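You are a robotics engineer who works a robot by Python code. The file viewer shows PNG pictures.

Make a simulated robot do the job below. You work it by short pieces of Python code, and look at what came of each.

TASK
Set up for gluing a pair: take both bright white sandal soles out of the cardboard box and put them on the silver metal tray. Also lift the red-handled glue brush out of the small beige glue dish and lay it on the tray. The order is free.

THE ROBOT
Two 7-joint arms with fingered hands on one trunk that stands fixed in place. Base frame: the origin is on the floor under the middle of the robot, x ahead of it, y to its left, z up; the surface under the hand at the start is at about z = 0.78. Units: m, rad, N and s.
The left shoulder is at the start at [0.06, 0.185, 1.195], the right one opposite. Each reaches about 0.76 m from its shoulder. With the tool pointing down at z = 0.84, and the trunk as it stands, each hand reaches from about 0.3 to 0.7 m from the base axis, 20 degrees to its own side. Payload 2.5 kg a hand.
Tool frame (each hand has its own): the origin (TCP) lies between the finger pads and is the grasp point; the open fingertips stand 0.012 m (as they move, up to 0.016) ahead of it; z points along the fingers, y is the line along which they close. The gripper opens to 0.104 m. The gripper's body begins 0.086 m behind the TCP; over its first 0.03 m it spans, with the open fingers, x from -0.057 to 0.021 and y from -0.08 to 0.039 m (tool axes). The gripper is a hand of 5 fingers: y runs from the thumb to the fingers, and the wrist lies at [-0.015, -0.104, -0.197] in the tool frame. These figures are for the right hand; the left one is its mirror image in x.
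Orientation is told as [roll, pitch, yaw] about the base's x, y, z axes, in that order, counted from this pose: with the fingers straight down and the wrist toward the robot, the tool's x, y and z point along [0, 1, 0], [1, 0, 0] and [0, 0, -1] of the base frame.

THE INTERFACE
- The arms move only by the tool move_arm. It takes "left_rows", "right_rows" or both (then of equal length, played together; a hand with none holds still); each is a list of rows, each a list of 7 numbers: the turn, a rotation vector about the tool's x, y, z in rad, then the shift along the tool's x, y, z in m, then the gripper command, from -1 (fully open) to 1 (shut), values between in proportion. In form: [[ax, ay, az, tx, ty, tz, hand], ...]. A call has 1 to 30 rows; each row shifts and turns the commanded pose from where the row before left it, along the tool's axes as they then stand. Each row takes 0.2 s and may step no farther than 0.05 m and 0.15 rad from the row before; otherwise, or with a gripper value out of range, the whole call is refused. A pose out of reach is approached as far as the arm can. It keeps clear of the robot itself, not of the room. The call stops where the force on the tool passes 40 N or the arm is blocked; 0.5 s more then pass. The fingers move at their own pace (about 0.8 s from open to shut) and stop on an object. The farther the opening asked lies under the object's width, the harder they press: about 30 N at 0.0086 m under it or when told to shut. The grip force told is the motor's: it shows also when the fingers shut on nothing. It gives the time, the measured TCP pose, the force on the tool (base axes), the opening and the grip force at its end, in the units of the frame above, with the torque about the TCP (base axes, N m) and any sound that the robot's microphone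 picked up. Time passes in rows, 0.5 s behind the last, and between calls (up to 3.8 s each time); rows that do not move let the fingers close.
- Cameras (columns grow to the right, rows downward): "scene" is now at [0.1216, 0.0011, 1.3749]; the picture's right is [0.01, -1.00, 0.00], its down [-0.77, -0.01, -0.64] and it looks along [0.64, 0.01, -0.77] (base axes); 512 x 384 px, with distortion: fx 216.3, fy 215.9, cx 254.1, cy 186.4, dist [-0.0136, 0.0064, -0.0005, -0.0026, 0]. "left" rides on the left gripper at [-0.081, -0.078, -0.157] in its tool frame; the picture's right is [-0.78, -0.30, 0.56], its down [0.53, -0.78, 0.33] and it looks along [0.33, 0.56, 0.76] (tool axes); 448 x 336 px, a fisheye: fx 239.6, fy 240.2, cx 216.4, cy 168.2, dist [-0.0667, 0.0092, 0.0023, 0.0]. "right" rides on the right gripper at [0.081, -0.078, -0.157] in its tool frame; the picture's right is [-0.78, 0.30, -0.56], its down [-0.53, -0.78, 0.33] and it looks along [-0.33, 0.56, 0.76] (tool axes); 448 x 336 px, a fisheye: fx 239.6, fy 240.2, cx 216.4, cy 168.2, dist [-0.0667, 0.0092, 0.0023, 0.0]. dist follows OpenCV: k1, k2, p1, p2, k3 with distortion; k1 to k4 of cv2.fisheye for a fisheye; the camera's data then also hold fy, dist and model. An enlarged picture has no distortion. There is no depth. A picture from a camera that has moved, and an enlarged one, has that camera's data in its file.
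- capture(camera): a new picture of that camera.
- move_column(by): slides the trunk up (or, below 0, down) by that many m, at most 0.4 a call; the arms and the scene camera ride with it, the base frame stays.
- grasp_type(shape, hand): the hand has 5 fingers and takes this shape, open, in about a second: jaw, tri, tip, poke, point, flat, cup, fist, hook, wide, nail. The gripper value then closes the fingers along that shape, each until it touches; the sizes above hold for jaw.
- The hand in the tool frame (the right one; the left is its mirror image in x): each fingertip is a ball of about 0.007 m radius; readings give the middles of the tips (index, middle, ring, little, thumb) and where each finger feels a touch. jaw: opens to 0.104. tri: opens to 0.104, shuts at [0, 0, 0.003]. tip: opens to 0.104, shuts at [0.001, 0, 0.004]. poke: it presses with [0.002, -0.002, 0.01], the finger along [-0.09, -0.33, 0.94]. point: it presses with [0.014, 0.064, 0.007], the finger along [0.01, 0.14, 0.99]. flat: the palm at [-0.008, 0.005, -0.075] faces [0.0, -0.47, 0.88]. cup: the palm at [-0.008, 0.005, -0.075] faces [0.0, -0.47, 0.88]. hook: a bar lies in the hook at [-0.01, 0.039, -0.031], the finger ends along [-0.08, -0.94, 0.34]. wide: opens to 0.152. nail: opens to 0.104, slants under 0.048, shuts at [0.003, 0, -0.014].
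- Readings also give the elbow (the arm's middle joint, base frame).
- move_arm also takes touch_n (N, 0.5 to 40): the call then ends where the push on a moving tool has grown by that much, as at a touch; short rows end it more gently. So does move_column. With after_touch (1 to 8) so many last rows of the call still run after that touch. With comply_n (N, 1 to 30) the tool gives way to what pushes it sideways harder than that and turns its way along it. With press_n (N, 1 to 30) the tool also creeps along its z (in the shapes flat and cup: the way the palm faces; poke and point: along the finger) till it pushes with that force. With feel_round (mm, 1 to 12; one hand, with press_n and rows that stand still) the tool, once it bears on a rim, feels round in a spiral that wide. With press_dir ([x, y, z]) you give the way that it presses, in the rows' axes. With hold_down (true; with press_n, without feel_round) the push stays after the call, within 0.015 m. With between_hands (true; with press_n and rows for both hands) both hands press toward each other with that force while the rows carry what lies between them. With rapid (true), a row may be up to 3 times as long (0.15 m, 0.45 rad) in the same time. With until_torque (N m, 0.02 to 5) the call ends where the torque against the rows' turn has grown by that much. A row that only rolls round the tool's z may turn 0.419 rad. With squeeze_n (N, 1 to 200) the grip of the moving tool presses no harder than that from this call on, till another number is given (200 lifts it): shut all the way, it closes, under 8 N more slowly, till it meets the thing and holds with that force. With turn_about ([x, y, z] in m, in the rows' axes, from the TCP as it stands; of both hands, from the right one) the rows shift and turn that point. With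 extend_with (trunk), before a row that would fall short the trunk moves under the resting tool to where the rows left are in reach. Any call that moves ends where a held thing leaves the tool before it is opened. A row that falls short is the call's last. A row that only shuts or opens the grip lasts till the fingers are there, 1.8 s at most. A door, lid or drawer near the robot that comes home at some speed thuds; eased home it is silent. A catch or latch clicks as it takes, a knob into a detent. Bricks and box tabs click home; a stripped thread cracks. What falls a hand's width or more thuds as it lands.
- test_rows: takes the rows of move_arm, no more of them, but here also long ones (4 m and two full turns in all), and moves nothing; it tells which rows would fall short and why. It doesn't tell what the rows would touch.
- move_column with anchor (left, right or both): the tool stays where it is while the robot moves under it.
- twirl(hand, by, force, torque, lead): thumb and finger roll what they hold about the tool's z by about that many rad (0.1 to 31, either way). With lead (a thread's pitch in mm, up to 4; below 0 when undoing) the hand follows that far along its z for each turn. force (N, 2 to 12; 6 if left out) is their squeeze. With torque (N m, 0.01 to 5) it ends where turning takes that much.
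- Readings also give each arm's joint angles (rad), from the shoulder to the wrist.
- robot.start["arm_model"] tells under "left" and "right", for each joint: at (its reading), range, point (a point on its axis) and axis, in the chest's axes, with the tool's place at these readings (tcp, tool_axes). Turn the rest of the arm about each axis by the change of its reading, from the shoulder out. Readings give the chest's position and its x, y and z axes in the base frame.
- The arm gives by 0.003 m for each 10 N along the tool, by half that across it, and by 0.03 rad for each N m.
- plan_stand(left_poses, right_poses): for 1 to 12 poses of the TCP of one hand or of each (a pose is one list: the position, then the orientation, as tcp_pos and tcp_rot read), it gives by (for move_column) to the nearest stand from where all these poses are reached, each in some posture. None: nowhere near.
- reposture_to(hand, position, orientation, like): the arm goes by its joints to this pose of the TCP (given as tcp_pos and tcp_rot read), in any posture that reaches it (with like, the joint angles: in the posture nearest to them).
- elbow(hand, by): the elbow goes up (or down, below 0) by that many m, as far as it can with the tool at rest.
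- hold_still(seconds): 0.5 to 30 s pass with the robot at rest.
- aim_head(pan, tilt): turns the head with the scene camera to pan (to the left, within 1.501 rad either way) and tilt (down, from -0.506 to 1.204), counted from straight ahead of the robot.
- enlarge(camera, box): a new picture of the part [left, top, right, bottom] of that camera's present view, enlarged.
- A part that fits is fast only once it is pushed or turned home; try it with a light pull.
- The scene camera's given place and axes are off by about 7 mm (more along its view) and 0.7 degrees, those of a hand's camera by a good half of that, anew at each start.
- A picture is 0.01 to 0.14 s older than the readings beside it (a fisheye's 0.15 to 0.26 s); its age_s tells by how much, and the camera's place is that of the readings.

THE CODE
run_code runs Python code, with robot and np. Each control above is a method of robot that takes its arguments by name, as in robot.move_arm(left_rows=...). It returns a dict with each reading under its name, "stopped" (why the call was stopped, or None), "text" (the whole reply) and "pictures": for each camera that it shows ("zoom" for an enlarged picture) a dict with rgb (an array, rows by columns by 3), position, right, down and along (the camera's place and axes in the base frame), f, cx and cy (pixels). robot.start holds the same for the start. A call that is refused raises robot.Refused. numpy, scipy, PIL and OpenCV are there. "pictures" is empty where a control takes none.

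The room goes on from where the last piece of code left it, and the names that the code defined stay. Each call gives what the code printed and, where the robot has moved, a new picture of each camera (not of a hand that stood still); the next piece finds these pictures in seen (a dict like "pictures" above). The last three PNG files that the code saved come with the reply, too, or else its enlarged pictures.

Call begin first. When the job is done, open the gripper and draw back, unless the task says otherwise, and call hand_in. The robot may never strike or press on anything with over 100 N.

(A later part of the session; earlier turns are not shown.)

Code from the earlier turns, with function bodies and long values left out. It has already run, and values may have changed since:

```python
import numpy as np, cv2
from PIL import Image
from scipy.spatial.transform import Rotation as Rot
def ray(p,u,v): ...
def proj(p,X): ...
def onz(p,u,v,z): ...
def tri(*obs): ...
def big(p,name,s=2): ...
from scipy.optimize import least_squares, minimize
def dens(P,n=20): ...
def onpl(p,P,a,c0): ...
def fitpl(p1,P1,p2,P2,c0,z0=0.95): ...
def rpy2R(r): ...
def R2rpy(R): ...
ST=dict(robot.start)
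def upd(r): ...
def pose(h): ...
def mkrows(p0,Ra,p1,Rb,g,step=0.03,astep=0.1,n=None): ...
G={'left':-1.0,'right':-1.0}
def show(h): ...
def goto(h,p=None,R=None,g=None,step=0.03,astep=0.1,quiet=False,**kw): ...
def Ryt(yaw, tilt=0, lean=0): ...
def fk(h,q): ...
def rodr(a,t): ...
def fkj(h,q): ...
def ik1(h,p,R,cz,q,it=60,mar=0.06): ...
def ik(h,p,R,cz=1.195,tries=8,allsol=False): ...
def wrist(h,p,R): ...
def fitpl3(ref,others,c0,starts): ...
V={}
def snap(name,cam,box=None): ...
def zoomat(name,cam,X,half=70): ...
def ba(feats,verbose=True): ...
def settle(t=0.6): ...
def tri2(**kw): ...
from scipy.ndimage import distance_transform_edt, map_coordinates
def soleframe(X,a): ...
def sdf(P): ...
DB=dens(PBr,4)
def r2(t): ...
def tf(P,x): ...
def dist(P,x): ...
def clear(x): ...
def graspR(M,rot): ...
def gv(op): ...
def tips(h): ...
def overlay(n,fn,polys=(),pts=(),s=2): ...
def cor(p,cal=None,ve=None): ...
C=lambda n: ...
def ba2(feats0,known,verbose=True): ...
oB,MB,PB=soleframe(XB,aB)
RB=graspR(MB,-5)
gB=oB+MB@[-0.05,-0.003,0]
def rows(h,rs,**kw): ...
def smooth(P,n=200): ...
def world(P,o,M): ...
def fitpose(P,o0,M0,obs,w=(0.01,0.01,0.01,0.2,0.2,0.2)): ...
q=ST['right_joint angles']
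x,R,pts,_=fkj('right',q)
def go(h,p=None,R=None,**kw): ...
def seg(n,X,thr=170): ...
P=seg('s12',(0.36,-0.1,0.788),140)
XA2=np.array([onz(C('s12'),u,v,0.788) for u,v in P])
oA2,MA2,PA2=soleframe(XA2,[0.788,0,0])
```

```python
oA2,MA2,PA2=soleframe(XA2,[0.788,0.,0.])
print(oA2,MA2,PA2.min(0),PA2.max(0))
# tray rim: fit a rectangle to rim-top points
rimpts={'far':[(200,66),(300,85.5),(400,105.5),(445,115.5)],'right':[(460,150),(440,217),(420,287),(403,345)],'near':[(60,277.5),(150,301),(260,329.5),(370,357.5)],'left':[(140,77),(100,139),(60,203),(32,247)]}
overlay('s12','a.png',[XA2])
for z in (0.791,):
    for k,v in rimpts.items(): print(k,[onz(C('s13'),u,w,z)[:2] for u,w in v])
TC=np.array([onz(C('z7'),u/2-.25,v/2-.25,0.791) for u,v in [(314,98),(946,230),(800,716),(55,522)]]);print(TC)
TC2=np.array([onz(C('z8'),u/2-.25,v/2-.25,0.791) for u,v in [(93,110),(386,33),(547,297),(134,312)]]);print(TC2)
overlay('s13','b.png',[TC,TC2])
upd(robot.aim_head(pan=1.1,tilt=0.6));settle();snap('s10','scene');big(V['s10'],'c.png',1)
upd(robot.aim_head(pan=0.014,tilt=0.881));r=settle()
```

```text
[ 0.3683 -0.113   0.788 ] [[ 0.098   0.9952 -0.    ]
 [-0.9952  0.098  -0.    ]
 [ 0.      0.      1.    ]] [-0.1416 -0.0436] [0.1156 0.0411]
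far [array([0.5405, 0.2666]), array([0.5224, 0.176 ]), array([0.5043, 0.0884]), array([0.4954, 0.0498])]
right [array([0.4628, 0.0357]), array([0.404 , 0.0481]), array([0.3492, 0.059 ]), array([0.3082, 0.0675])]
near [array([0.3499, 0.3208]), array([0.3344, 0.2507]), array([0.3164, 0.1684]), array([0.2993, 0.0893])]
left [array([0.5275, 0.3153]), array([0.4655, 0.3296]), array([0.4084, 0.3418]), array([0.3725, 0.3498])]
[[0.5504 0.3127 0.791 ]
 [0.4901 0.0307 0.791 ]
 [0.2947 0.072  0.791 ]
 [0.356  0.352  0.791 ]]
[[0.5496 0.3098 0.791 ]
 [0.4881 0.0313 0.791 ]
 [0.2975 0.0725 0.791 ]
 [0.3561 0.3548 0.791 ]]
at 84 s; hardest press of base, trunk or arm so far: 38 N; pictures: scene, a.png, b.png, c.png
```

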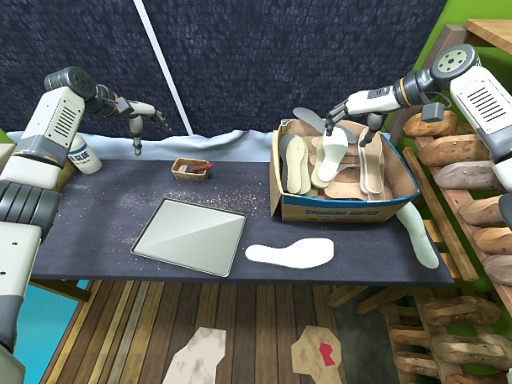

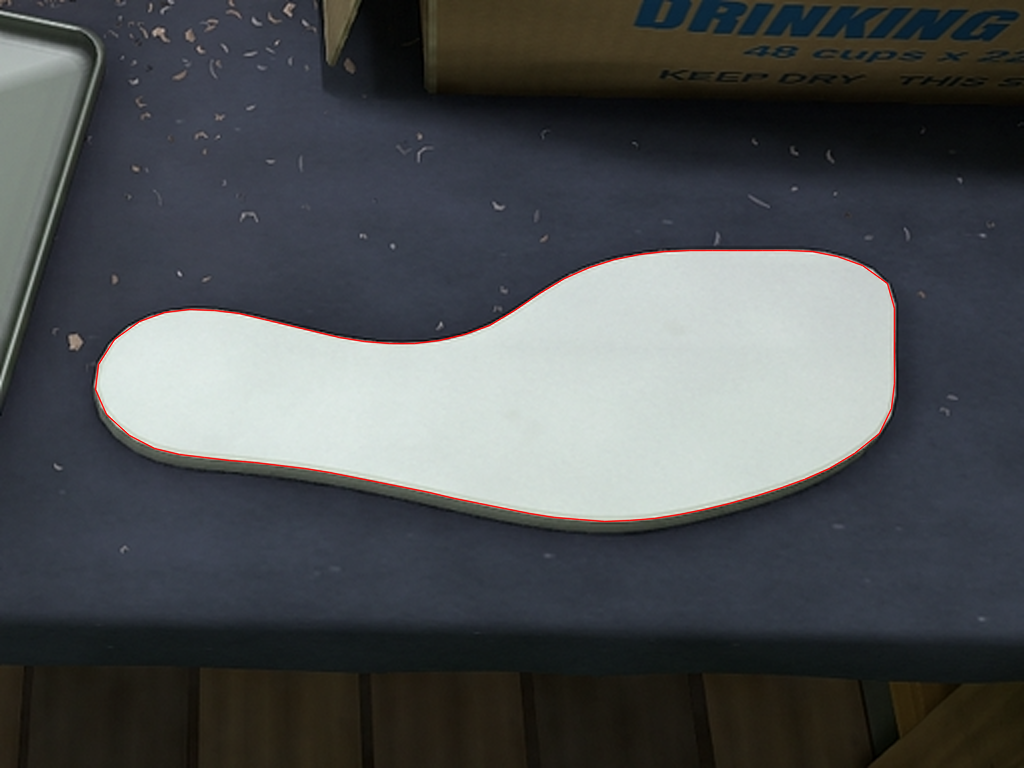

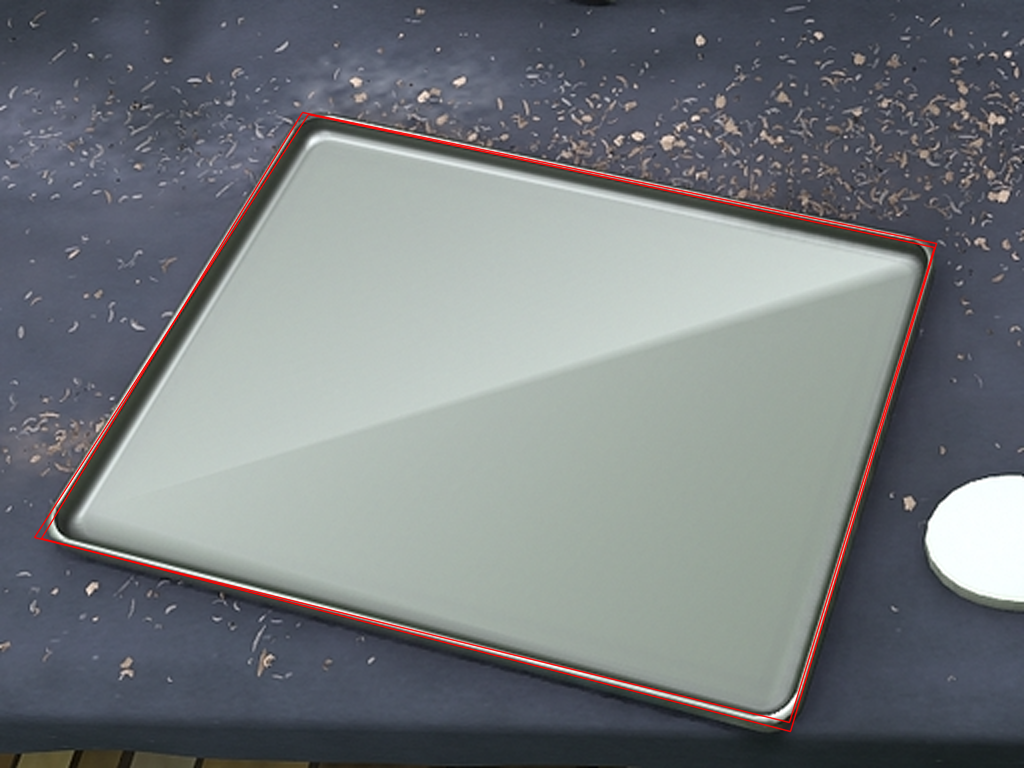

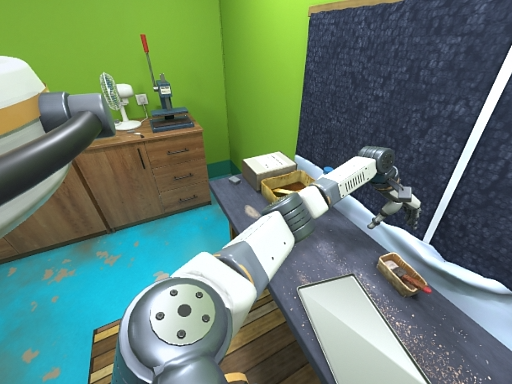

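```python
TO=np.array([0.4228,0.192]);TA=np.radians(77.8-180)
SDA=sdf(smooth(PA2[::2]));DA=smooth(PA2[::2],70);DBs=smooth(PB,60);SDB=sdf(smooth(PB))
def dist(SD,P,x):Q=(P-x[:2])@r2(x[2]);return map_coordinates(SD,[Q[:,1]*1000+400,Q[:,0]*1000+400],order=1,mode='nearest')
FB=np.array([(-0.036,0.029),(-0.053,0.029),(-0.069,0.033),(-0.044,-0.036)])
FBr=np.array([(-0.036,0.021),(-0.019,0.021),(-0.03,-0.021)])
def wall(P):return np.r_[0.139-abs(P[:,0]),0.095-abs(P[:,1])]
def clear(x,fing=True):
    a,b,c=tf(DA,x[:3]),tf(DBs,x[3:6]),tf(DB,x[6:])
    o=np.r_[wall(np.vstack([a,b,c])),dist(SDB,a,x[3:6]),dist(SDA,c,x[:3]),dist(SDB,c,x[3:6])]
    if fing:
        f=tf(FB,x[3:6]);g=tf(FBr,x[6:])
        o=np.r_[o,wall(f)-0.003,dist(SDA,f,x[:3])-0.003,wall(g)-0.001,dist(SDA,g,x[:3])-0.001,dist(SDB,g,x[3:6])-0.001]
    return o
rng=np.random.default_rng(1);LAY={}
for nm,(ya,yb,yc) in {'A far,B mid,br near':(.05,-.02,-.07),'A far,br mid,B near':(.05,-.05,0),'B far,A mid,br near':(-.02,.05,-.07),'B far, br mid, A near':(-.05,.05,0),'br far,A,B':(.02,-.05,.07),'br far,B,A':(-.05,.02,.07)}.items():
    best=None
    for k in range(8):
        x0=np.array([0.01,ya,rng.normal(0,.1),rng.uniform(0,.03),yb,rng.normal(0,.1),-0.065,yc,np.pi+rng.normal(0,.1)])
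        o=minimize(lambda x:np.log(np.exp(-clear(x)/0.001).sum()),x0,method='BFGS',options=dict(maxiter=100,eps=2e-4))
        if best is None or clear(o.x).min()>clear(best).min():best=o.x
    LAY[nm]=best;print(nm,best,clear(best).min().round(4),clear(best,False).min().round(4))
im=np.full((3*420,1200,3),255,np.uint8)
for i,(nm,x) in enumerate(LAY.items()):
    f=lambda P:np.round(P*[2000,-2000]+[300+600*(i%2),210+420*(i//2)]).astype(np.int32)
    cv2.polylines(im,[f(np.array([(-.139,-.095),(.139,-.095),(.139,.095),(-.139,.095)])),f(tf(DA,x[:3])),f(tf(DBs,x[3:6])),f(tf(DB,x[6:]))],True,(0,0,0),1)
    for c in f(np.vstack([tf(FB,x[3:6]),tf(FBr,x[6:])])):cv2.circle(im,(int(c[0]),int(c[1])),14,(255,0,0),1)
Image.fromarray(im).save('lay.png')
```

```text
e31:20: RuntimeWarning: overflow encountered in exp
  o=minimize(lambda x:np.log(np.exp(-clear(x)/0.001).sum()),x0,method='BFGS',options=dict(maxiter=100,eps=2e-4))
numpy/_core/_methods.py:51: RuntimeWarning: overflow encountered in reduce
  return umr_sum(a, axis, dtype, out, keepdims, initial, where)
scipy/optimize/_numdiff.py:686: RuntimeWarning: invalid value encountered in subtract
  df = [f_eval - f0 for f_eval in f_evals]
B far,A mid,br near [ 0.0174 -0.0242 -0.2735  0.0298  0.0525 -0.0345 -0.0656 -0.0629  2.9326] 0.0031 0.0037
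code31:20: RuntimeWarning: overflow encountered in exp
  o=minimize(lambda x:np.log(np.exp(-clear(x)/0.001).sum()),x0,method='BFGS',options=dict(maxiter=100,eps=2e-4))
scipy/optimize/_numdiff.py:686: RuntimeWarning: invalid value encountered in subtract
  df = [f_eval - f0 for f_eval in f_evals]
code31:20: RuntimeWarning: overflow encountered in exp
  o=minimize(lambda x:np.log(np.exp(-clear(x)/0.001).sum()),x0,method='BFGS',options=dict(maxiter=100,eps=2e-4))
scipy/optimize/_numdiff.py:686: RuntimeWarning: invalid value encountered in subtract
  df = [f_eval - f0 for f_eval in f_evals]
code31:20: RuntimeWarning: overflow encountered in exp
  o=minimize(lambda x:np.log(np.exp(-clear(x)/0.001).sum()),x0,method='BFGS',options=dict(maxiter=100,eps=2e-4))
scipy/optimize/_numdiff.py:686: RuntimeWarning: invalid value encountered in subtract
  df = [f_eval - f0 for f_eval in f_evals]
code31:20: RuntimeWarning: overflow encountered in exp
  o=minimize(lambda x:np.log(np.exp(-clear(x)/0.001).sum()),x0,method='BFGS',options=dict(maxiter=100,eps=2e-4))
scipy/optimize/_numdiff.py:686: RuntimeWarning: invalid value encountered in subtract
  df = [f_eval - f0 for f_eval in f_evals]
code31:20: RuntimeWarning: overflow encountered in exp
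  o=minimize(lambda x:np.log(np.exp(-clear(x)/0.001).sum()),x0,method='BFGS',options=dict(maxiter=100,eps=2e-4))
scipy/optimize/_numdiff.py:686: RuntimeWarning: invalid value encountered in subtract
  df = [f_eval - f0 for f_eval in f_evals]
code31:20: RuntimeWarning: overflow encountered in exp
  o=minimize(lambda x:np.log(np.exp(-clear(x)/0.001).sum()),x0,method='BFGS',options=dict(maxiter=100,eps=2e-4))
scipy/optimize/_numdiff.py:686: RuntimeWarning: invalid value encountered in subtract
  df = [f_eval - f0 for f_eval in f_evals]
code31:20: RuntimeWarning: overflow encountered in exp
  o=minimize(lambda x:np.log(np.exp(-clear(x)/0.001).sum()),x0,method='BFGS',options=dict(maxiter=100,eps=2e-4))
scipy/optimize/_numdiff.py:686: RuntimeWarning: invalid value encountered in subtract
  df = [f_eval - f0 for f_eval in f_evals]
B far, br mid, A near [ 0.0182 -0.0461  0.1257  0.0248  0.05   -0.0275 -0.0615  0.001   3.0018] 0.007 0.007
numpy/_core/_methods.py:51: RuntimeWarning: overflow encountered in reduce
  return umr_sum(a, axis, dtype, out, keepdims, initial, where)
scipy/optimize/_numdiff.py:686: RuntimeWarning: invalid value encountered in subtract
  df = [f_eval - f0 for f_eval in f_evals]
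code31:20: RuntimeWarning: overflow encountered in exp
  o=minimize(lambda x:np.log(np.exp(-clear(x)/0.001).sum()),x0,method='BFGS',options=dict(maxiter=100,eps=2e-4))
scipy/optimize/_numdiff.py:686: RuntimeWarning: invalid value encountered in subtract
  df = [f_eval - f0 for f_eval in f_evals]
code31:20: RuntimeWarning: overflow encountered in exp
  o=minimize(lambda x:np.log(np.exp(-clear(x)/0.001).sum()),x0,method='BFGS',options=dict(maxiter=100,eps=2e-4))
scipy/optimize/_numdiff.py:686: RuntimeWarning: invalid value encountered in subtract
  df = [f_eval - f0 for f_eval in f_evals]
code31:20: RuntimeWarning: overflow encountered in exp
  o=minimize(lambda x:np.log(np.exp(-clear(x)/0.001).sum()),x0,method='BFGS',options=dict(maxiter=100,eps=2e-4))
scipy/optimize/_numdiff.py:686: RuntimeWarning: invalid value encountered in subtract
  df = [f_eval - f0 for f_eval in f_evals]
code31:20: RuntimeWarning: overflow encountered in exp
  o=minimize(lambda x:np.log(np.exp(-clear(x)/0.001).sum()),x0,method='BFGS',options=dict(maxiter=100,eps=2e-4))
scipy/optimize/_numdiff.py:686: RuntimeWarning: invalid value encountered in subtract
  df = [f_eval - f0 for f_eval in f_evals]
code31:20: RuntimeWarning: overflow encountered in exp
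  o=minimize(lambda x:np.log(np.exp(-clear(x)/0.001).sum()),x0,method='BFGS',options=dict(maxiter=100,eps=2e-4))
scipy/optimize/_numdiff.py:686: RuntimeWarning: invalid value encountered in subtract
  df = [f_eval - f0 for f_eval in f_evals]
code31:20: RuntimeWarning: overflow encountered in exp
  o=minimize(lambda x:np.log(np.exp(-clear(x)/0.001).sum()),x0,method='BFGS',options=dict(maxiter=100,eps=2e-4))
scipy/optimize/_numdiff.py:686: RuntimeWarning: invalid value encountered in subtract
  df = [f_eval - f0 for f_eval in f_evals]
br far,A,B [ 0.0126  0.0293  0.2497  0.0282 -0.0497  0.0322 -0.0643  0.066   3.189 ] 0.005 0.0052
code31:20: RuntimeWarning: overflow encountered in exp
  o=minimize(lambda x:np.log(np.exp(-clear(x)/0.001).sum()),x0,method='BFGS',options=dict(maxiter=100,eps=2e-4))
scipy/optimize/_numdiff.py:686: RuntimeWarning: invalid value encountered in subtract
  df = [f_eval - f0 for f_eval in f_evals]
code31:20: RuntimeWarning: overflow encountered in exp
  o=minimize(lambda x:np.log(np.exp(-clear(x)/0.001).sum()),x0,method='BFGS',options=dict(maxiter=100,eps=2e-4))
scipy/optimize/_numdiff.py:686: RuntimeWarning: invalid value encountered in subtract
  df = [f_eval - f0 for f_eval in f_evals]
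numpy/_core/_methods.py:51: RuntimeWarning: overflow encountered in reduce
  return umr_sum(a, axis, dtype, out, keepdims, initial, where)
code31:20: RuntimeWarning: overflow encountered in exp
  o=minimize(lambda x:np.log(np.exp(-clear(x)/0.001).sum()),x0,method='BFGS',options=dict(maxiter=100,eps=2e-4))
scipy/optimize/_numdiff.py:686: RuntimeWarning: invalid value encountered in subtract
  df = [f_eval - f0 for f_eval in f_evals]
br far,B,A [ 0.018  -0.0467  0.0162  0.0183  0.0323  0.2583 -0.0648  0.0656  3.2019] 0.0049 0.0049
at 84 s; hardest press of base, trunk or arm so far: 38 N; pictures: lay.png
```

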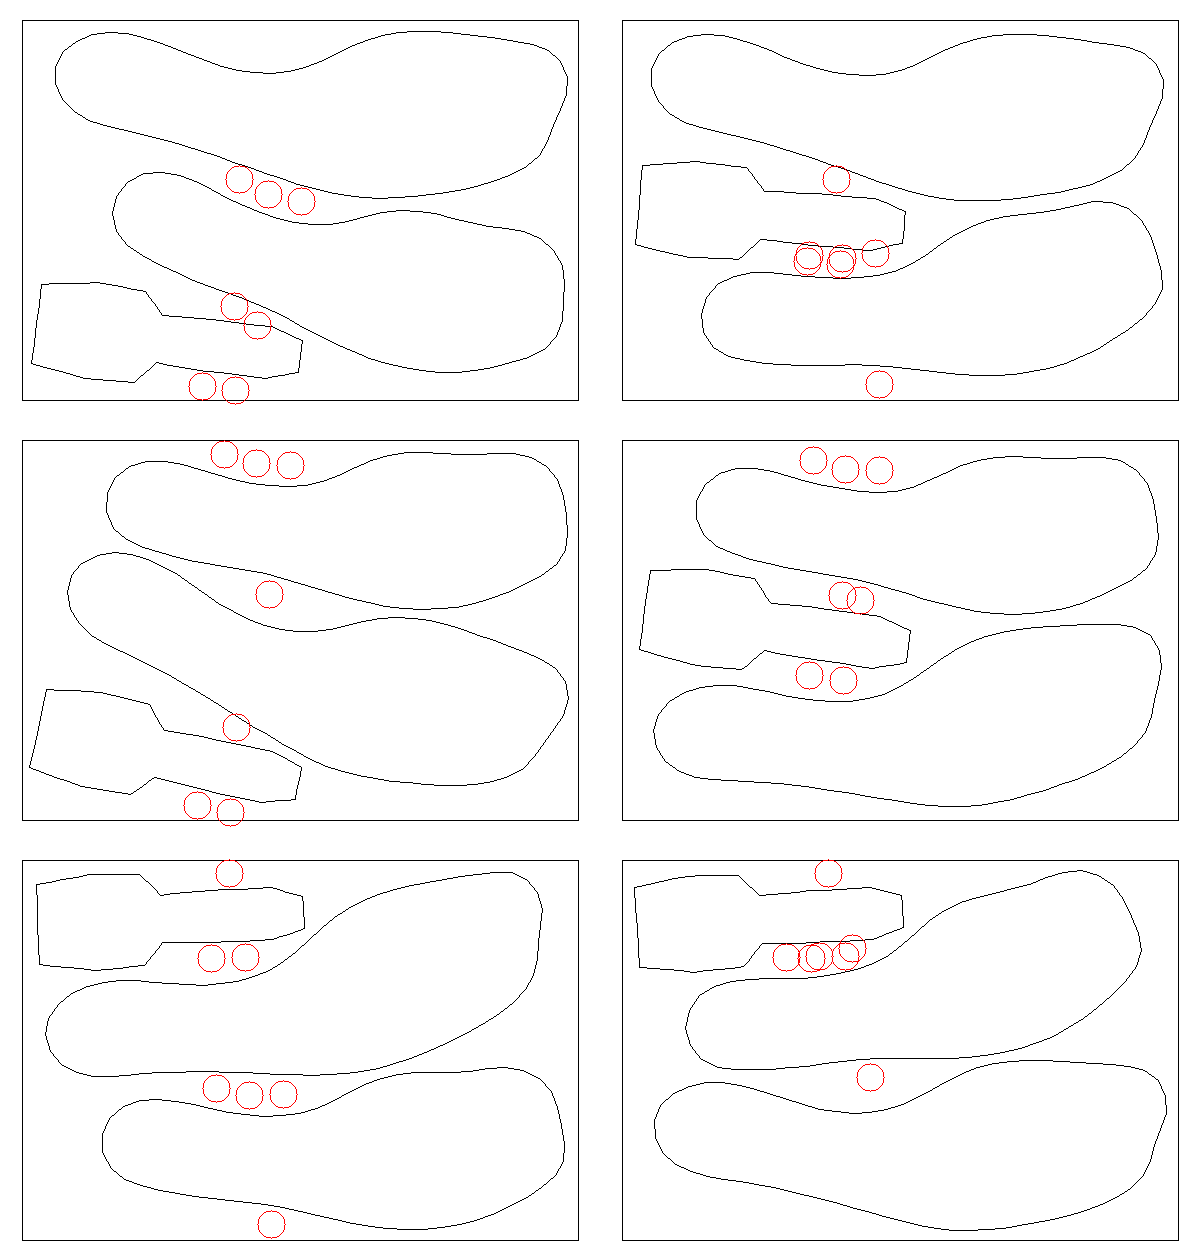

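```python
LX=LAY['B far, br mid, A near'].copy();LX[0]=0.015
def layw(x):
    o=TO+r2(TA)@x[:2];return np.r_[o,0.79],Rot.from_euler('z',TA+x[2]).as_matrix()
RL=graspR(MA2,-7);gL=oA2+MA2@[-0.038,-0.0075,0];print(gL,np.degrees(R2rpy(RL)))
p,R=pose('left')
rs=mkrows(p,R,np.array([0.38,0.12,0.92]),RL,gv(0.07),n=3)+mkrows(np.array([0.38,0.12,0.92]),RL,gL+[0,0,0.05],RL,gv(0.07),n=3)+mkrows(gL+[0,0,0.05],RL,gL,RL,gv(0.07),n=1)
print(robot.test_rows(left_rows=rs)['text'])
go('left',(0.38,0.12,0.92),RL,g=gv(0.07),step=0.03)
go('left',gL+[0,0,0.045],RL,step=0.02);settle();show('left');print(ST['left_fingertips'])
zoomat('l5','left',gL+[0,0,0.01],120);overlay('l5','a.png',[XA2],tips('left'));snap('l5f','left');overlay('l5f','b.png',[XA2],tips('left'))
```

```text
[ 0.3572 -0.076   0.788 ] [ 0.      0.     -1.3781]
every row is in reach
left fingertips at the last pose, as now bent (base frame): [[0.415, -0.084, 0.784], [0.417, -0.067, 0.783], [0.418, -0.05, 0.787], [0.416, -0.035, 0.806], [0.299, -0.075, 0.785]]
left pos [0.3806, 0.1209, 0.9192] rpy [ 0.3 -0.2 -1.3] F [-0.4, -0.6, 0.2] M [0.03, 0.02, 0.05] open 0.0702 gf 0.1 stop None
    elbow [0.1724, 0.353, 1.0106] q [0.499, 0.726, -0.775, 2.386, 0.38, -1.71, 1.0]
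left pos [0.3551, -0.0775, 0.8342] rpy [-0.1 -0.2 -1.3] F [0.4, 0.2, -1.4] M [0.02, 0.05, 0.01] open 0.0702 gf 0.1 stop None
    elbow [0.1986, 0.1854, 0.9567] q [0.517, 0.068, -1.248, 1.852, -0.099, -1.731, 1.213]
left pos [0.3555, -0.0773, 0.8341] rpy [-0.2 -0.2 -1.3] F [-0.2, -1.0, -0.1] M [0.02, -0.02, 0.0] open 0.0702 gf 0.0 stop None
[[-0.0055, 0.0425, 0.0044], [0.0108, 0.0426, 0.0041], [0.0266, 0.0429, 0.0002], [0.0426, 0.0435, -0.0132], [-0.0001, -0.0429, 0.0031]]
at 89 s; hardest press of base, trunk or arm so far: 38 N; pictures: scene, left, a.png, b.png
```

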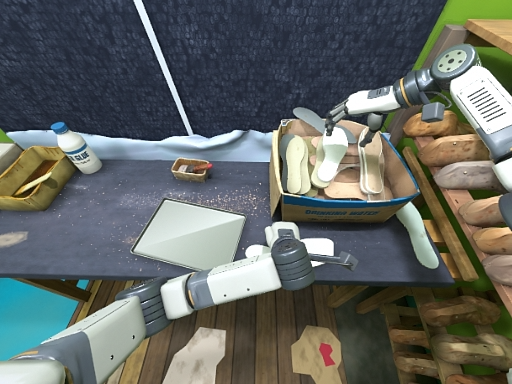

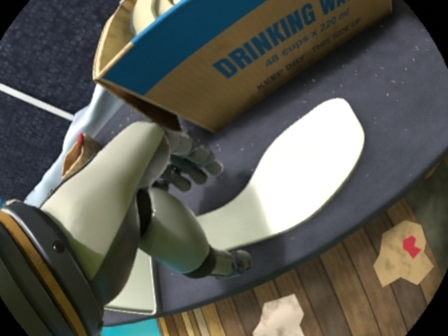

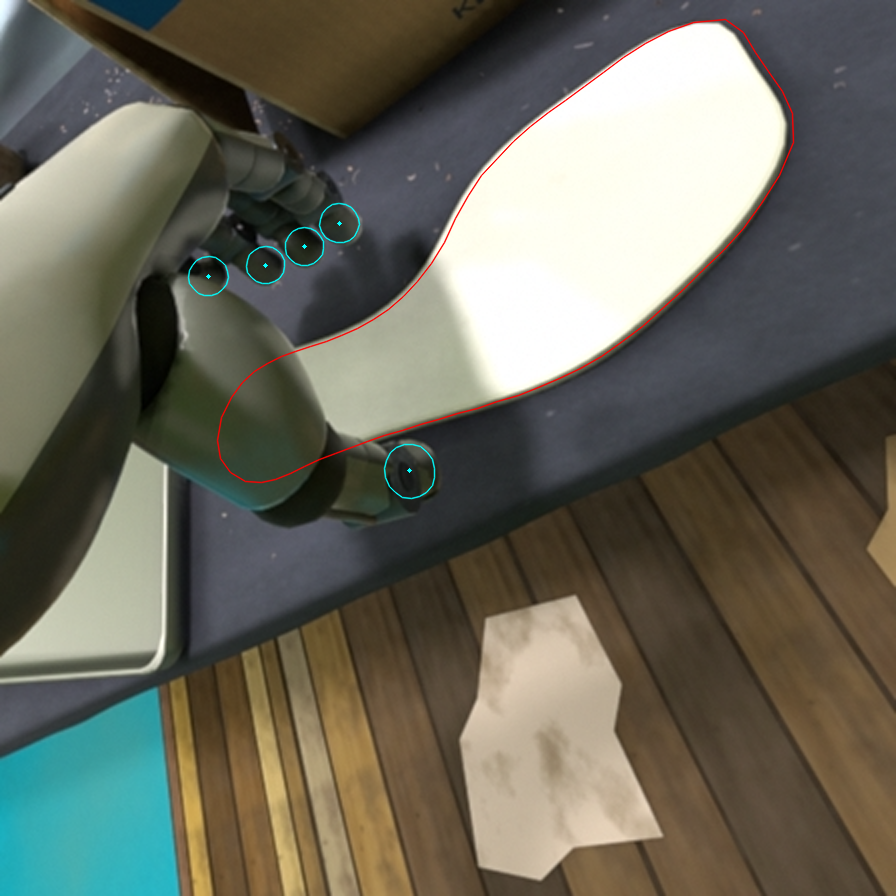

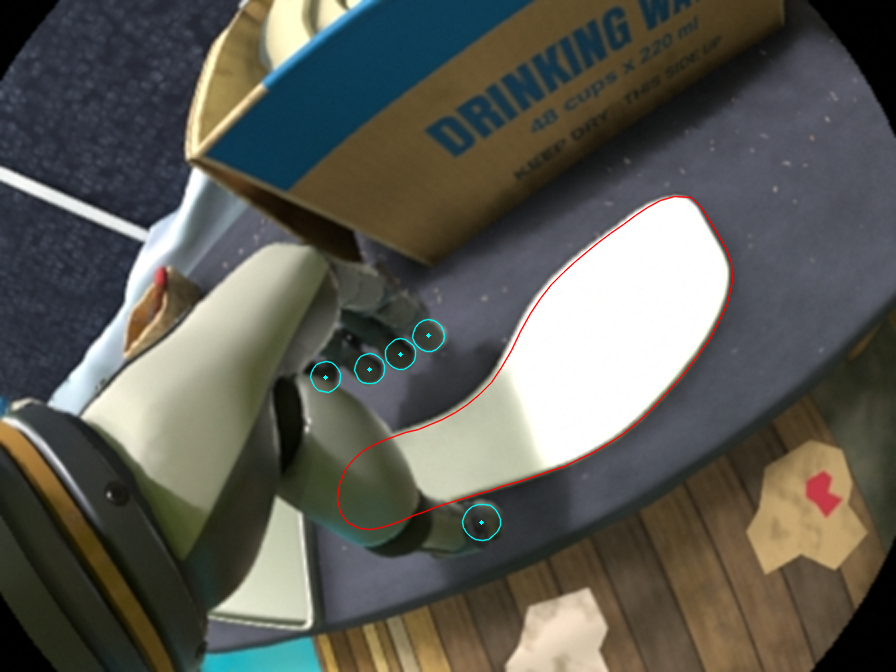

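```python
RLg=RL@Rot.from_euler('x',-1.0,degrees=True).as_matrix()
go('left',gL+[0,0,0.014],RLg,step=0.012)
r=go('left',gL+[0,0,-0.002],RLg,step=0.002,touch_n=2.5)
print([l for l in r['text'].split('\n') if 'touch' in l]);print(tips('left'))
g=G['left']
rows('left',[[0,0,0,0,0,-0.0005,g]])
rows('left',[[0,0,0,0,0,0,gv(0.06)],[0,0,0,0,0,0,gv(0.052)],[0,0,0,0,0,0,1],[0,0,0,0,0,0,1],[0,0,0,0,0,0,1]],squeeze_n=20)
print(ST['left_fingertips']);settle();snap('l6f','left');pg,Rg=pose('left')
rows('left',[[0,0,0,0,0,-0.003,1]]*4+[[0,0,0,0,0,-0.005,1]]*4)
settle();show('left');snap('l7f','left')
p,R=pose('left');zoomat('s14','scene',p+[0,-0.04,0],50)
overlay('l6f','a.png',[XA2]);W=(XA2-pg)@Rg@R.T+p;overlay('l7f','b.png',[W]);overlay('s14','c.png',[W])
```

```text
left pos [0.3593, -0.0761, 0.801] rpy [-0.2 -0.6 -1.8] F [0.4, 0.0, 0.1] M [-0.01, -0.02, 0.03] open 0.0702 gf 0.0 stop None
    elbow [0.1884, 0.1891, 0.9527] q [0.476, 0.098, -1.274, 1.777, -0.136, -1.611, 1.241]
left pos [0.3566, -0.0765, 0.7921] rpy [-0.2 -1.2 -1.3] F [-0.4, 0.2, 0.3] M [0.01, 0.01, -0.02] open 0.0706 gf 0.0 stop stopped in row 7 (left hand): the force on the tool changed by as much as was asked; the commanded pose now lies on the row's line, as far along as the tool got
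    elbow [0.1887, 0.1923, 0.9531] q [0.475, 0.101, -1.302, 1.754, -0.15, -1.592, 1.278]
['left_touch: [-, -, -, -, [-0.0038, -0.0476, 0.0109]]']
[[ 0.399  -0.083   0.7886]
 [ 0.3995 -0.0667  0.7889]
 [ 0.4001 -0.0509  0.7927]
 [ 0.4008 -0.0349  0.806 ]
 [ 0.3138 -0.0756  0.7881]]
left pos [0.3566, -0.0765, 0.7921] rpy [-0.2 -1.2 -1.3] F [0.6, -0.7, -0.2] M [0.01, -0.01, -0.01] open 0.0706 gf 0.0 stop None
left pos [0.3562, -0.0765, 0.7925] rpy [-0.2 -1.2 -1.3] F [0.6, 0.5, 0.2] M [0.05, -0.01, 0.0] open 0.0419 gf 20.2 stop None
    ['left_touch: [[-0.0061, 0.0269, 0.0038], [0.0098, 0.0261, 0.0049], -, -, [-0.0009, -0.0204, 0.003]]']
[[-0.0062, 0.0306, 0.0048], [0.0111, 0.0305, 0.0034], [0.0264, 0.024, 0.0007], [0.0433, 0.0256, -0.0123], [0.0, -0.0261, 0.0029]]
left pos [0.3557, -0.0769, 0.8246] rpy [-0.2 -1.2 -1.3] F [0.0, 0.3, 0.4] M [0.03, 0.02, -0.01] open 0.0416 gf 20.5 stop None
    ['left_touch: [[-0.0064, 0.0273, 0.0042], [0.0104, 0.0265, 0.0042], -, -, [-0.0007, -0.0205, 0.003]]']
left pos [0.3556, -0.0769, 0.8242] rpy [-0.2 -1.2 -1.3] F [0.2, -0.5, -0.9] M [0.06, 0.02, 0.02] open 0.0416 gf 20.3 stop None
at 97 s; hardest press of base, trunk or arm so far: 38 N; pictures: scene, left, a.png, b.png, c.png
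```

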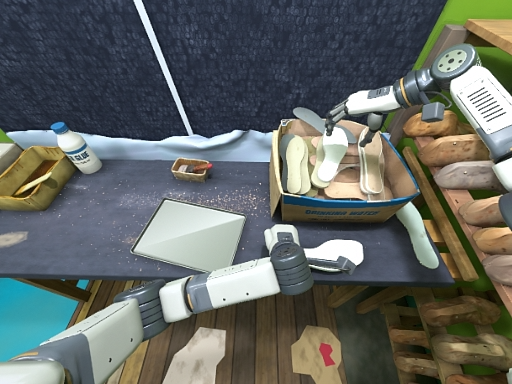

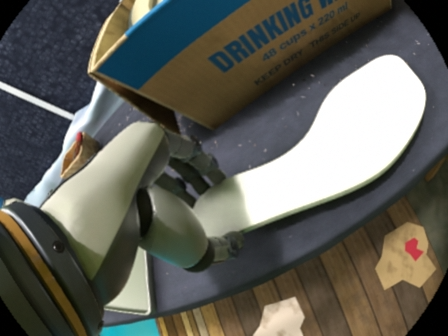

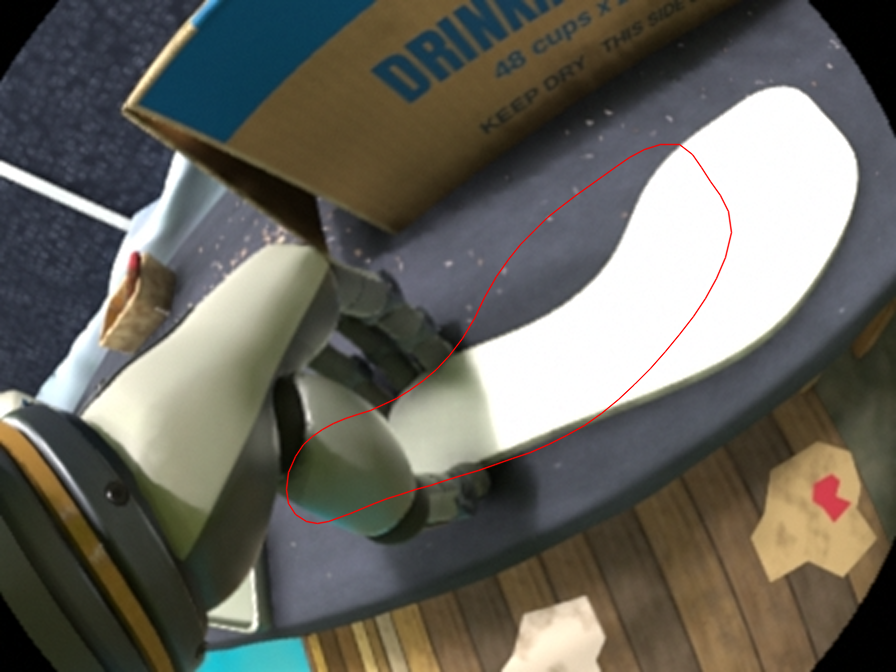

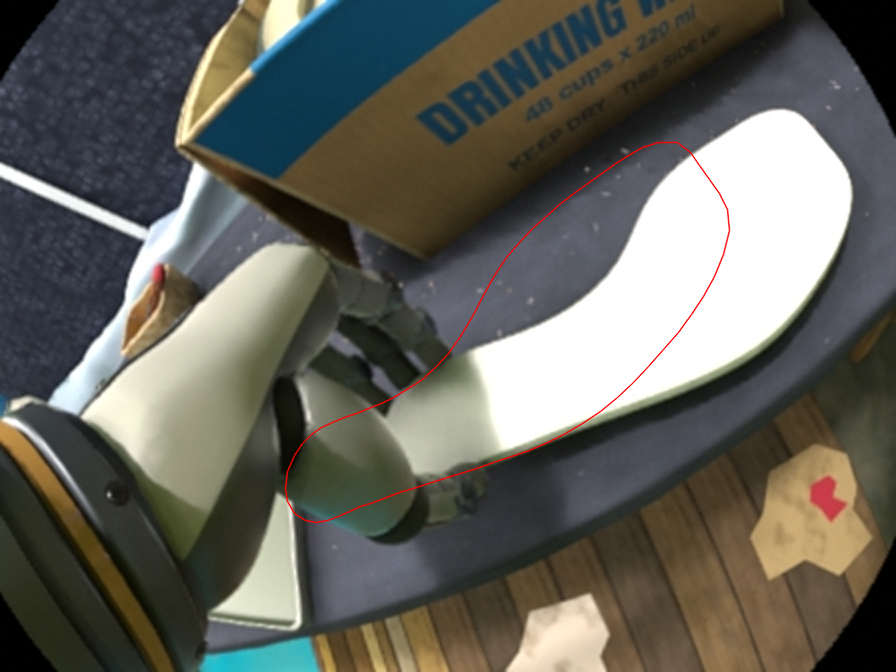

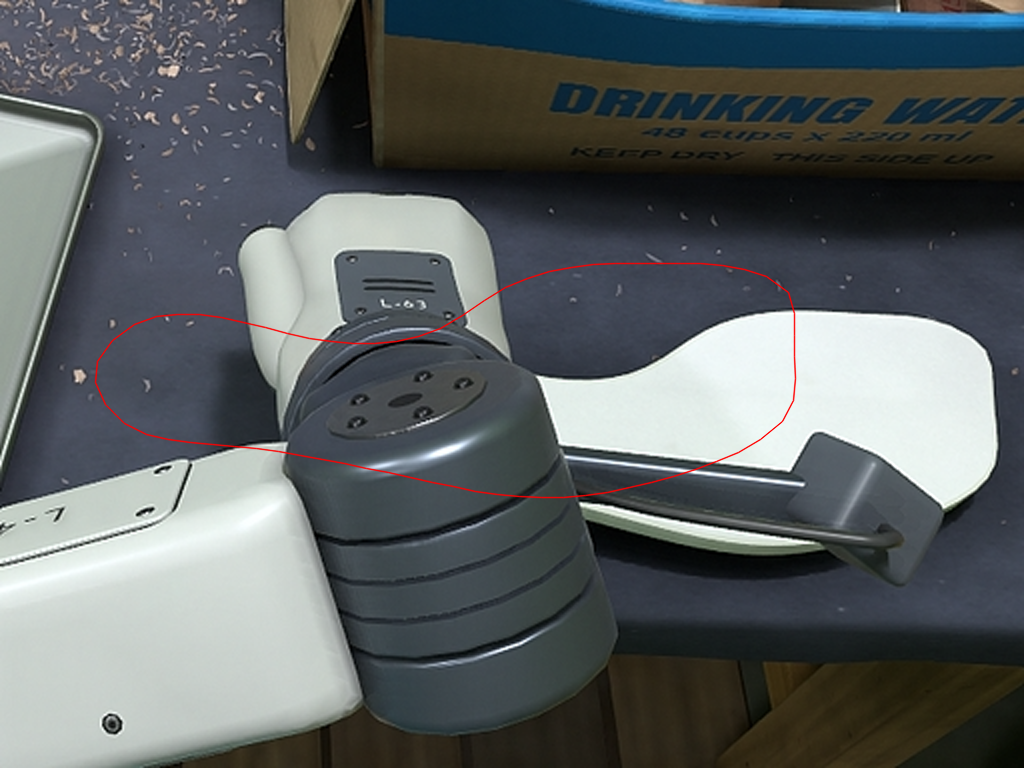

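```python
p,R=pose('left')
go('left',(0.358,-0.076,0.80),None,step=0.005)
go('left',(0.362,-0.01,0.797),None,step=0.008)
r=go('left',(0.362,-0.01,0.792),None,step=0.002,touch_n=3)
rows('left',[[0,0,0,0,0,0,gv(0.05)],[0,0,0,0,0,0,gv(0.06)],[0,0,0,0,0,0,gv(0.068)],[0,0,0,0,0,0,gv(0.068)]])
p,R=pose('left')
go('left',p+[0,0,0.04],None,step=0.01)
go('left',(0.37,0.06,0.88),None,step=0.03);settle()
zoomat('s12','scene',(0.36,-0.1,0.79),42);snap('l5f','left')
P=seg('s12',(0.355,-0.12,0.79),140)
XA2=np.array([onz(C('s12'),u,v,0.790) for u,v in P]);oA2,MA2,PAx=soleframe(XA2,[0.790,0.,0.])
print(oA2,MA2,PAx.min(0),PAx.max(0))
overlay('s12','a.png',[XA2]);overlay('l5f','b.png',[XA2])
```

```text
left pos [0.3572, -0.0767, 0.8005] rpy [-0.2 -1.2 -1.3] F [0.2, 0.2, 0.3] M [0.04, 0.05, -0.03] open 0.0416 gf 20.0 stop None
    elbow [0.1898, 0.1927, 0.9555] q [0.475, 0.096, -1.283, 1.775, -0.152, -1.614, 1.255]
left pos [0.3642, -0.0096, 0.7967] rpy [-0.2 -1.2 -1.3] F [-0.3, 0.3, -0.3] M [0.02, 0.02, 0.01] open 0.0416 gf 20.1 stop None
    elbow [0.1798, 0.2569, 0.9599] q [0.447, 0.335, -1.229, 1.955, -0.091, -1.552, 1.23]
left pos [0.3615, -0.0097, 0.7924] rpy [-0.3 -1.1 -1.2] F [0.9, -0.2, 0.9] M [0.01, 0.01, 0.04] open 0.0412 gf 20.0 stop None
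    elbow [0.1751, 0.2549, 0.9583] q [0.436, 0.335, -1.236, 1.946, -0.103, -1.541, 1.239]
left pos [0.3616, -0.0095, 0.7923] rpy [-0.3 -1.1 -1.3] F [0.6, 0.6, 0.4] M [0.01, 0.0, -0.02] open 0.0678 gf 0.0 stop None
left pos [0.3603, -0.0098, 0.8327] rpy [-0.3 -1.1 -1.3] F [0.3, -0.1, -0.4] M [0.02, -0.01, 0.01] open 0.0678 gf 0.1 stop None
    elbow [0.1886, 0.2518, 0.965] q [0.49, 0.323, -1.204, 2.053, -0.045, -1.676, 1.203]
left pos [0.3716, 0.0608, 0.8797] rpy [-0.3 -1.1 -1.3] F [-0.5, -0.3, 0.1] M [0.0, 0.01, -0.05] open 0.0678 gf 0.0 stop None
    elbow [0.1832, 0.31, 0.9883] q [0.508, 0.55, -1.018, 2.279, 0.148, -1.709, 1.108]
[ 0.3609 -0.1204  0.79  ] [[ 0.083   0.9965 -0.    ]
 [-0.9965  0.083  -0.    ]
 [ 0.      0.      1.    ]] [-0.1423 -0.0433] [0.1146 0.0411]
at 107 s; hardest press of base, trunk or arm so far: 38 N; pictures: scene, left, a.png, b.png
```

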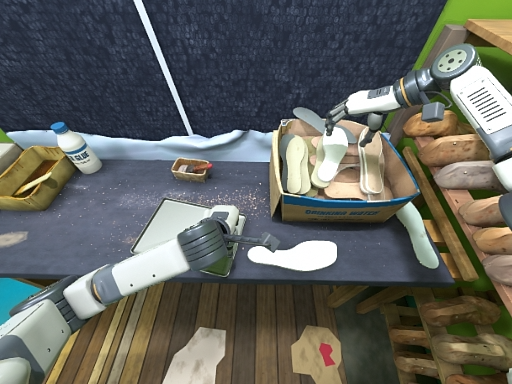

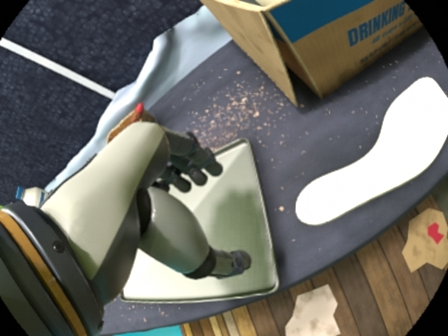

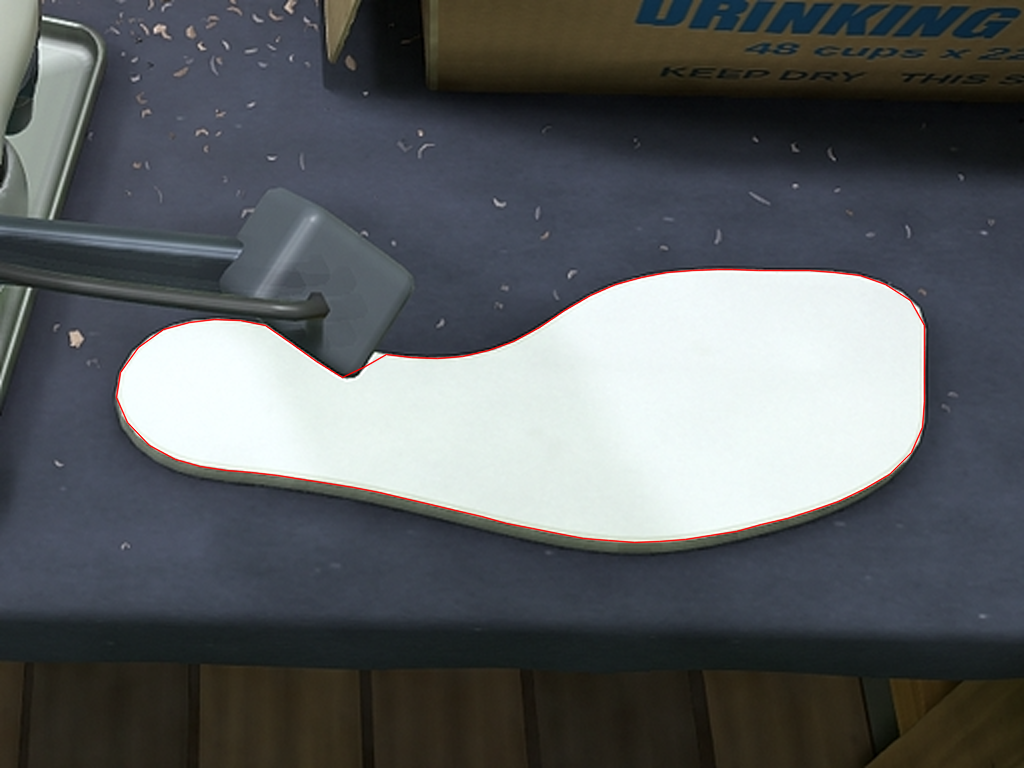

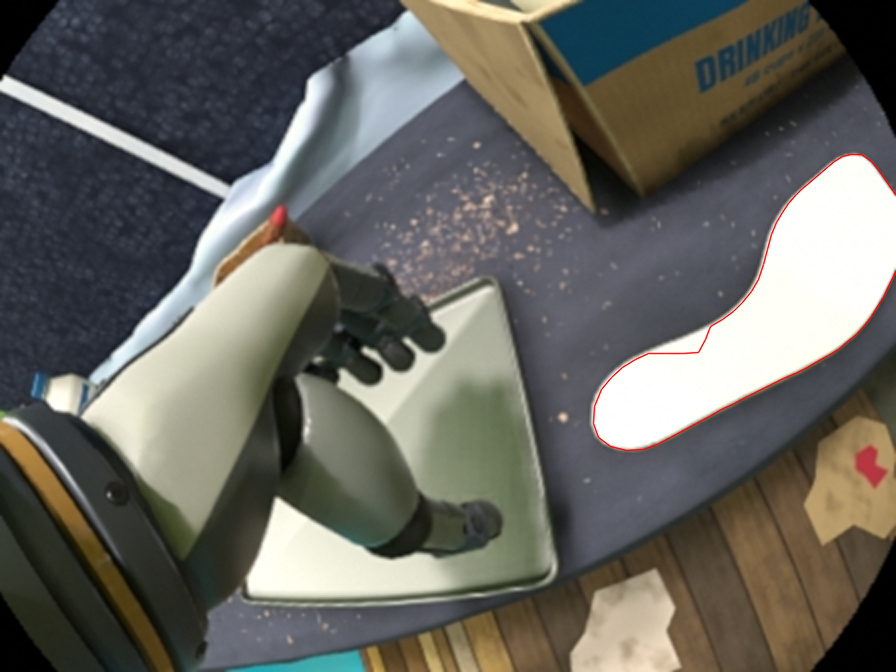

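```python
oA2=oA2-MA2[:,0]*0.0008
XA2=world(PA2,oA2,MA2)
RL=graspR(MA2,-12);gL=oA2+MA2@[-0.056,-0.004,0];RLg=RL@Rot.from_euler('x',-0.7,degrees=True).as_matrix()
go('left',gL+[0,0,0.04],RLg,g=gv(0.066),step=0.025)
go('left',gL+[0,0,0.012],RLg,step=0.012)
r=go('left',gL+[0,0,-0.002],RLg,step=0.002,touch_n=2.5)
print([l for l in r['text'].split('\n') if 'touch' in l]);print((tips('left')-oA2)@MA2)
rows('left',[[0,0,0,0,0,0,gv(0.06)],[0,0,0,0,0,0,gv(0.055)],[0,0,0,0,0,0,gv(0.051)],[0,0,0,0,0,0,1],[0,0,0,0,0,0,1]],squeeze_n=5)
print(ST['left_fingertips']);settle();snap('l6f','left');overlay('l6f','a.png',[XA2])
```

```text
left pos [0.3528, -0.065, 0.8295] rpy [ 0.7 -0.5 -7. ] F [0.7, -0.6, -0.2] M [-0.03, -0.02, 0.0] open 0.0665 gf 0.0 stop None
    elbow [0.1971, 0.2109, 0.9648] q [0.529, 0.166, -1.279, 1.925, -0.051, -1.67, 1.171]
left pos [0.3505, -0.064, 0.8016] rpy [-0.5 -0.6 -7.5] F [0.6, 0.0, 1.0] M [0.01, -0.04, -0.03] open 0.0665 gf 0.1 stop None
    elbow [0.1899, 0.2202, 0.9571] q [0.489, 0.194, -1.297, 1.869, -0.08, -1.555, 1.196]
left pos [0.3527, -0.0643, 0.7918] rpy [-0.1 -0.9 -7. ] F [-0.4, 1.4, 0.3] M [0.04, 0.02, -0.03] open 0.0664 gf 0.0 stop stopped in row 7 (left hand): the force on the tool changed by as much as was asked; the commanded pose now lies on the row's line, as far along as the tool got
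    elbow [0.186, 0.2143, 0.9552] q [0.476, 0.183, -1.304, 1.827, -0.103, -1.531, 1.208]
['left_touch: [-, -, -, -, [-0.0045, -0.0462, 0.011]]']
[[-0.0418  0.0344 -0.0022]
 [-0.058   0.0388 -0.001 ]
 [-0.0738  0.0421  0.0025]
 [-0.0886  0.0448  0.0141]
 [-0.0636 -0.0435 -0.0022]]
left pos [0.3526, -0.0642, 0.7922] rpy [-0.1 -0.9 -7. ] F [-0.7, -0.7, 1.9] M [0.03, 0.03, 0.02] open 0.0436 gf 5.2 stop None
    ['left_touch: [[-0.0081, 0.0258, 0.0034], [0.011, 0.0243, 0.0045], [0.0274, 0.0247, 0.0021], -, [-0.0012, -0.0244, 0.0051]]']
[[-0.0066, 0.0309, 0.0039], [0.0112, 0.0299, 0.0045], [0.0266, 0.0308, 0.0012], [0.0417, 0.0275, -0.0123], [-0.0005, -0.028, 0.003]]
at 114 s; hardest press of base, trunk or arm so far: 38 N; pictures: scene, left, a.png
```

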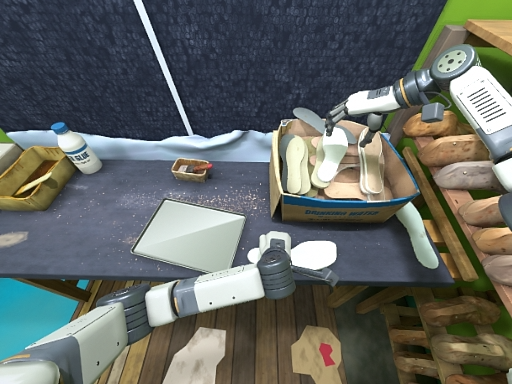

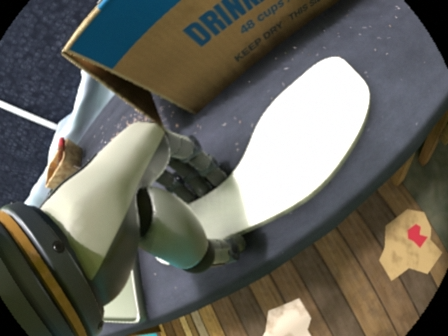

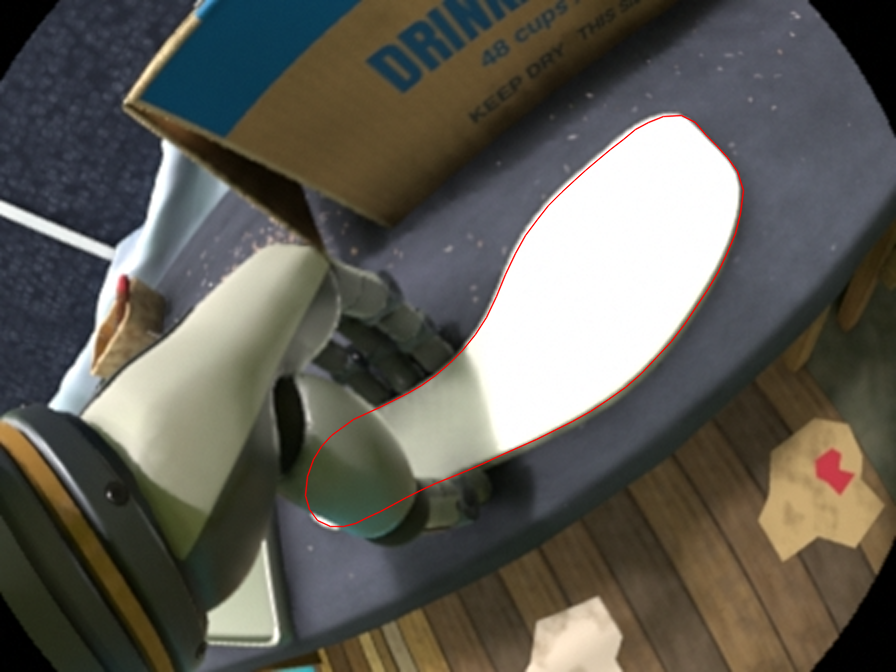

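```python
rows('left',[[0,0,0,0,0,0,1]]*2,squeeze_n=10)
rows('left',[[0,0,0,0,0,0,1]]*2,squeeze_n=18)
pg,Rg=pose('left')
rows('left',[[0,0,0,0,0,-0.003,1]]*4+[[0,0,0,0,0,-0.006,1]]*6)
settle();snap('l7f','left')
p,R=pose('left');zoomat('s14','scene',p+[0,-0.04,0],50)
W=(XA2-pg)@Rg@R.T+p;overlay('l7f','b.png',[W]);overlay('s14','c.png',[W])
```

```text
left pos [0.3525, -0.0641, 0.7922] rpy [-0.1 -0.7 -6.9] F [-1.4, 0.6, 2.0] M [0.02, 0.06, 0.0] open 0.0424 gf 10.3 stop None
    ['left_touch: [[-0.0081, 0.0256, 0.0041], [0.0107, 0.0241, 0.003], [0.0277, 0.025, 0.0021], -, [-0.0015, -0.0226, 0.0042]]']
left pos [0.3525, -0.0641, 0.7921] rpy [-0.1 -0.7 -6.9] F [-0.7, 1.4, 1.5] M [0.04, 0.06, -0.02] open 0.0411 gf 18.4 stop None
    ['left_touch: [[-0.008, 0.026, 0.0042], [0.0118, 0.024, 0.0045], [0.0277, 0.0252, 0.0009], -, [-0.0011, -0.0225, 0.0038]]']
left pos [0.3514, -0.0645, 0.8387] rpy [-0.1 -0.7 -7. ] F [-0.5, 0.0, -0.3] M [-0.01, -0.01, 0.01] open 0.0411 gf 18.1 stop None
    ['left_touch: [[-0.0078, 0.0252, 0.0041], [0.0118, 0.0237, 0.0047], [0.0272, 0.0242, 0.0013], -, [0.0002, -0.0216, 0.0028]]']
at 119 s; hardest press of base, trunk or arm so far: 38 N; pictures: scene, left, b.png, c.png
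```

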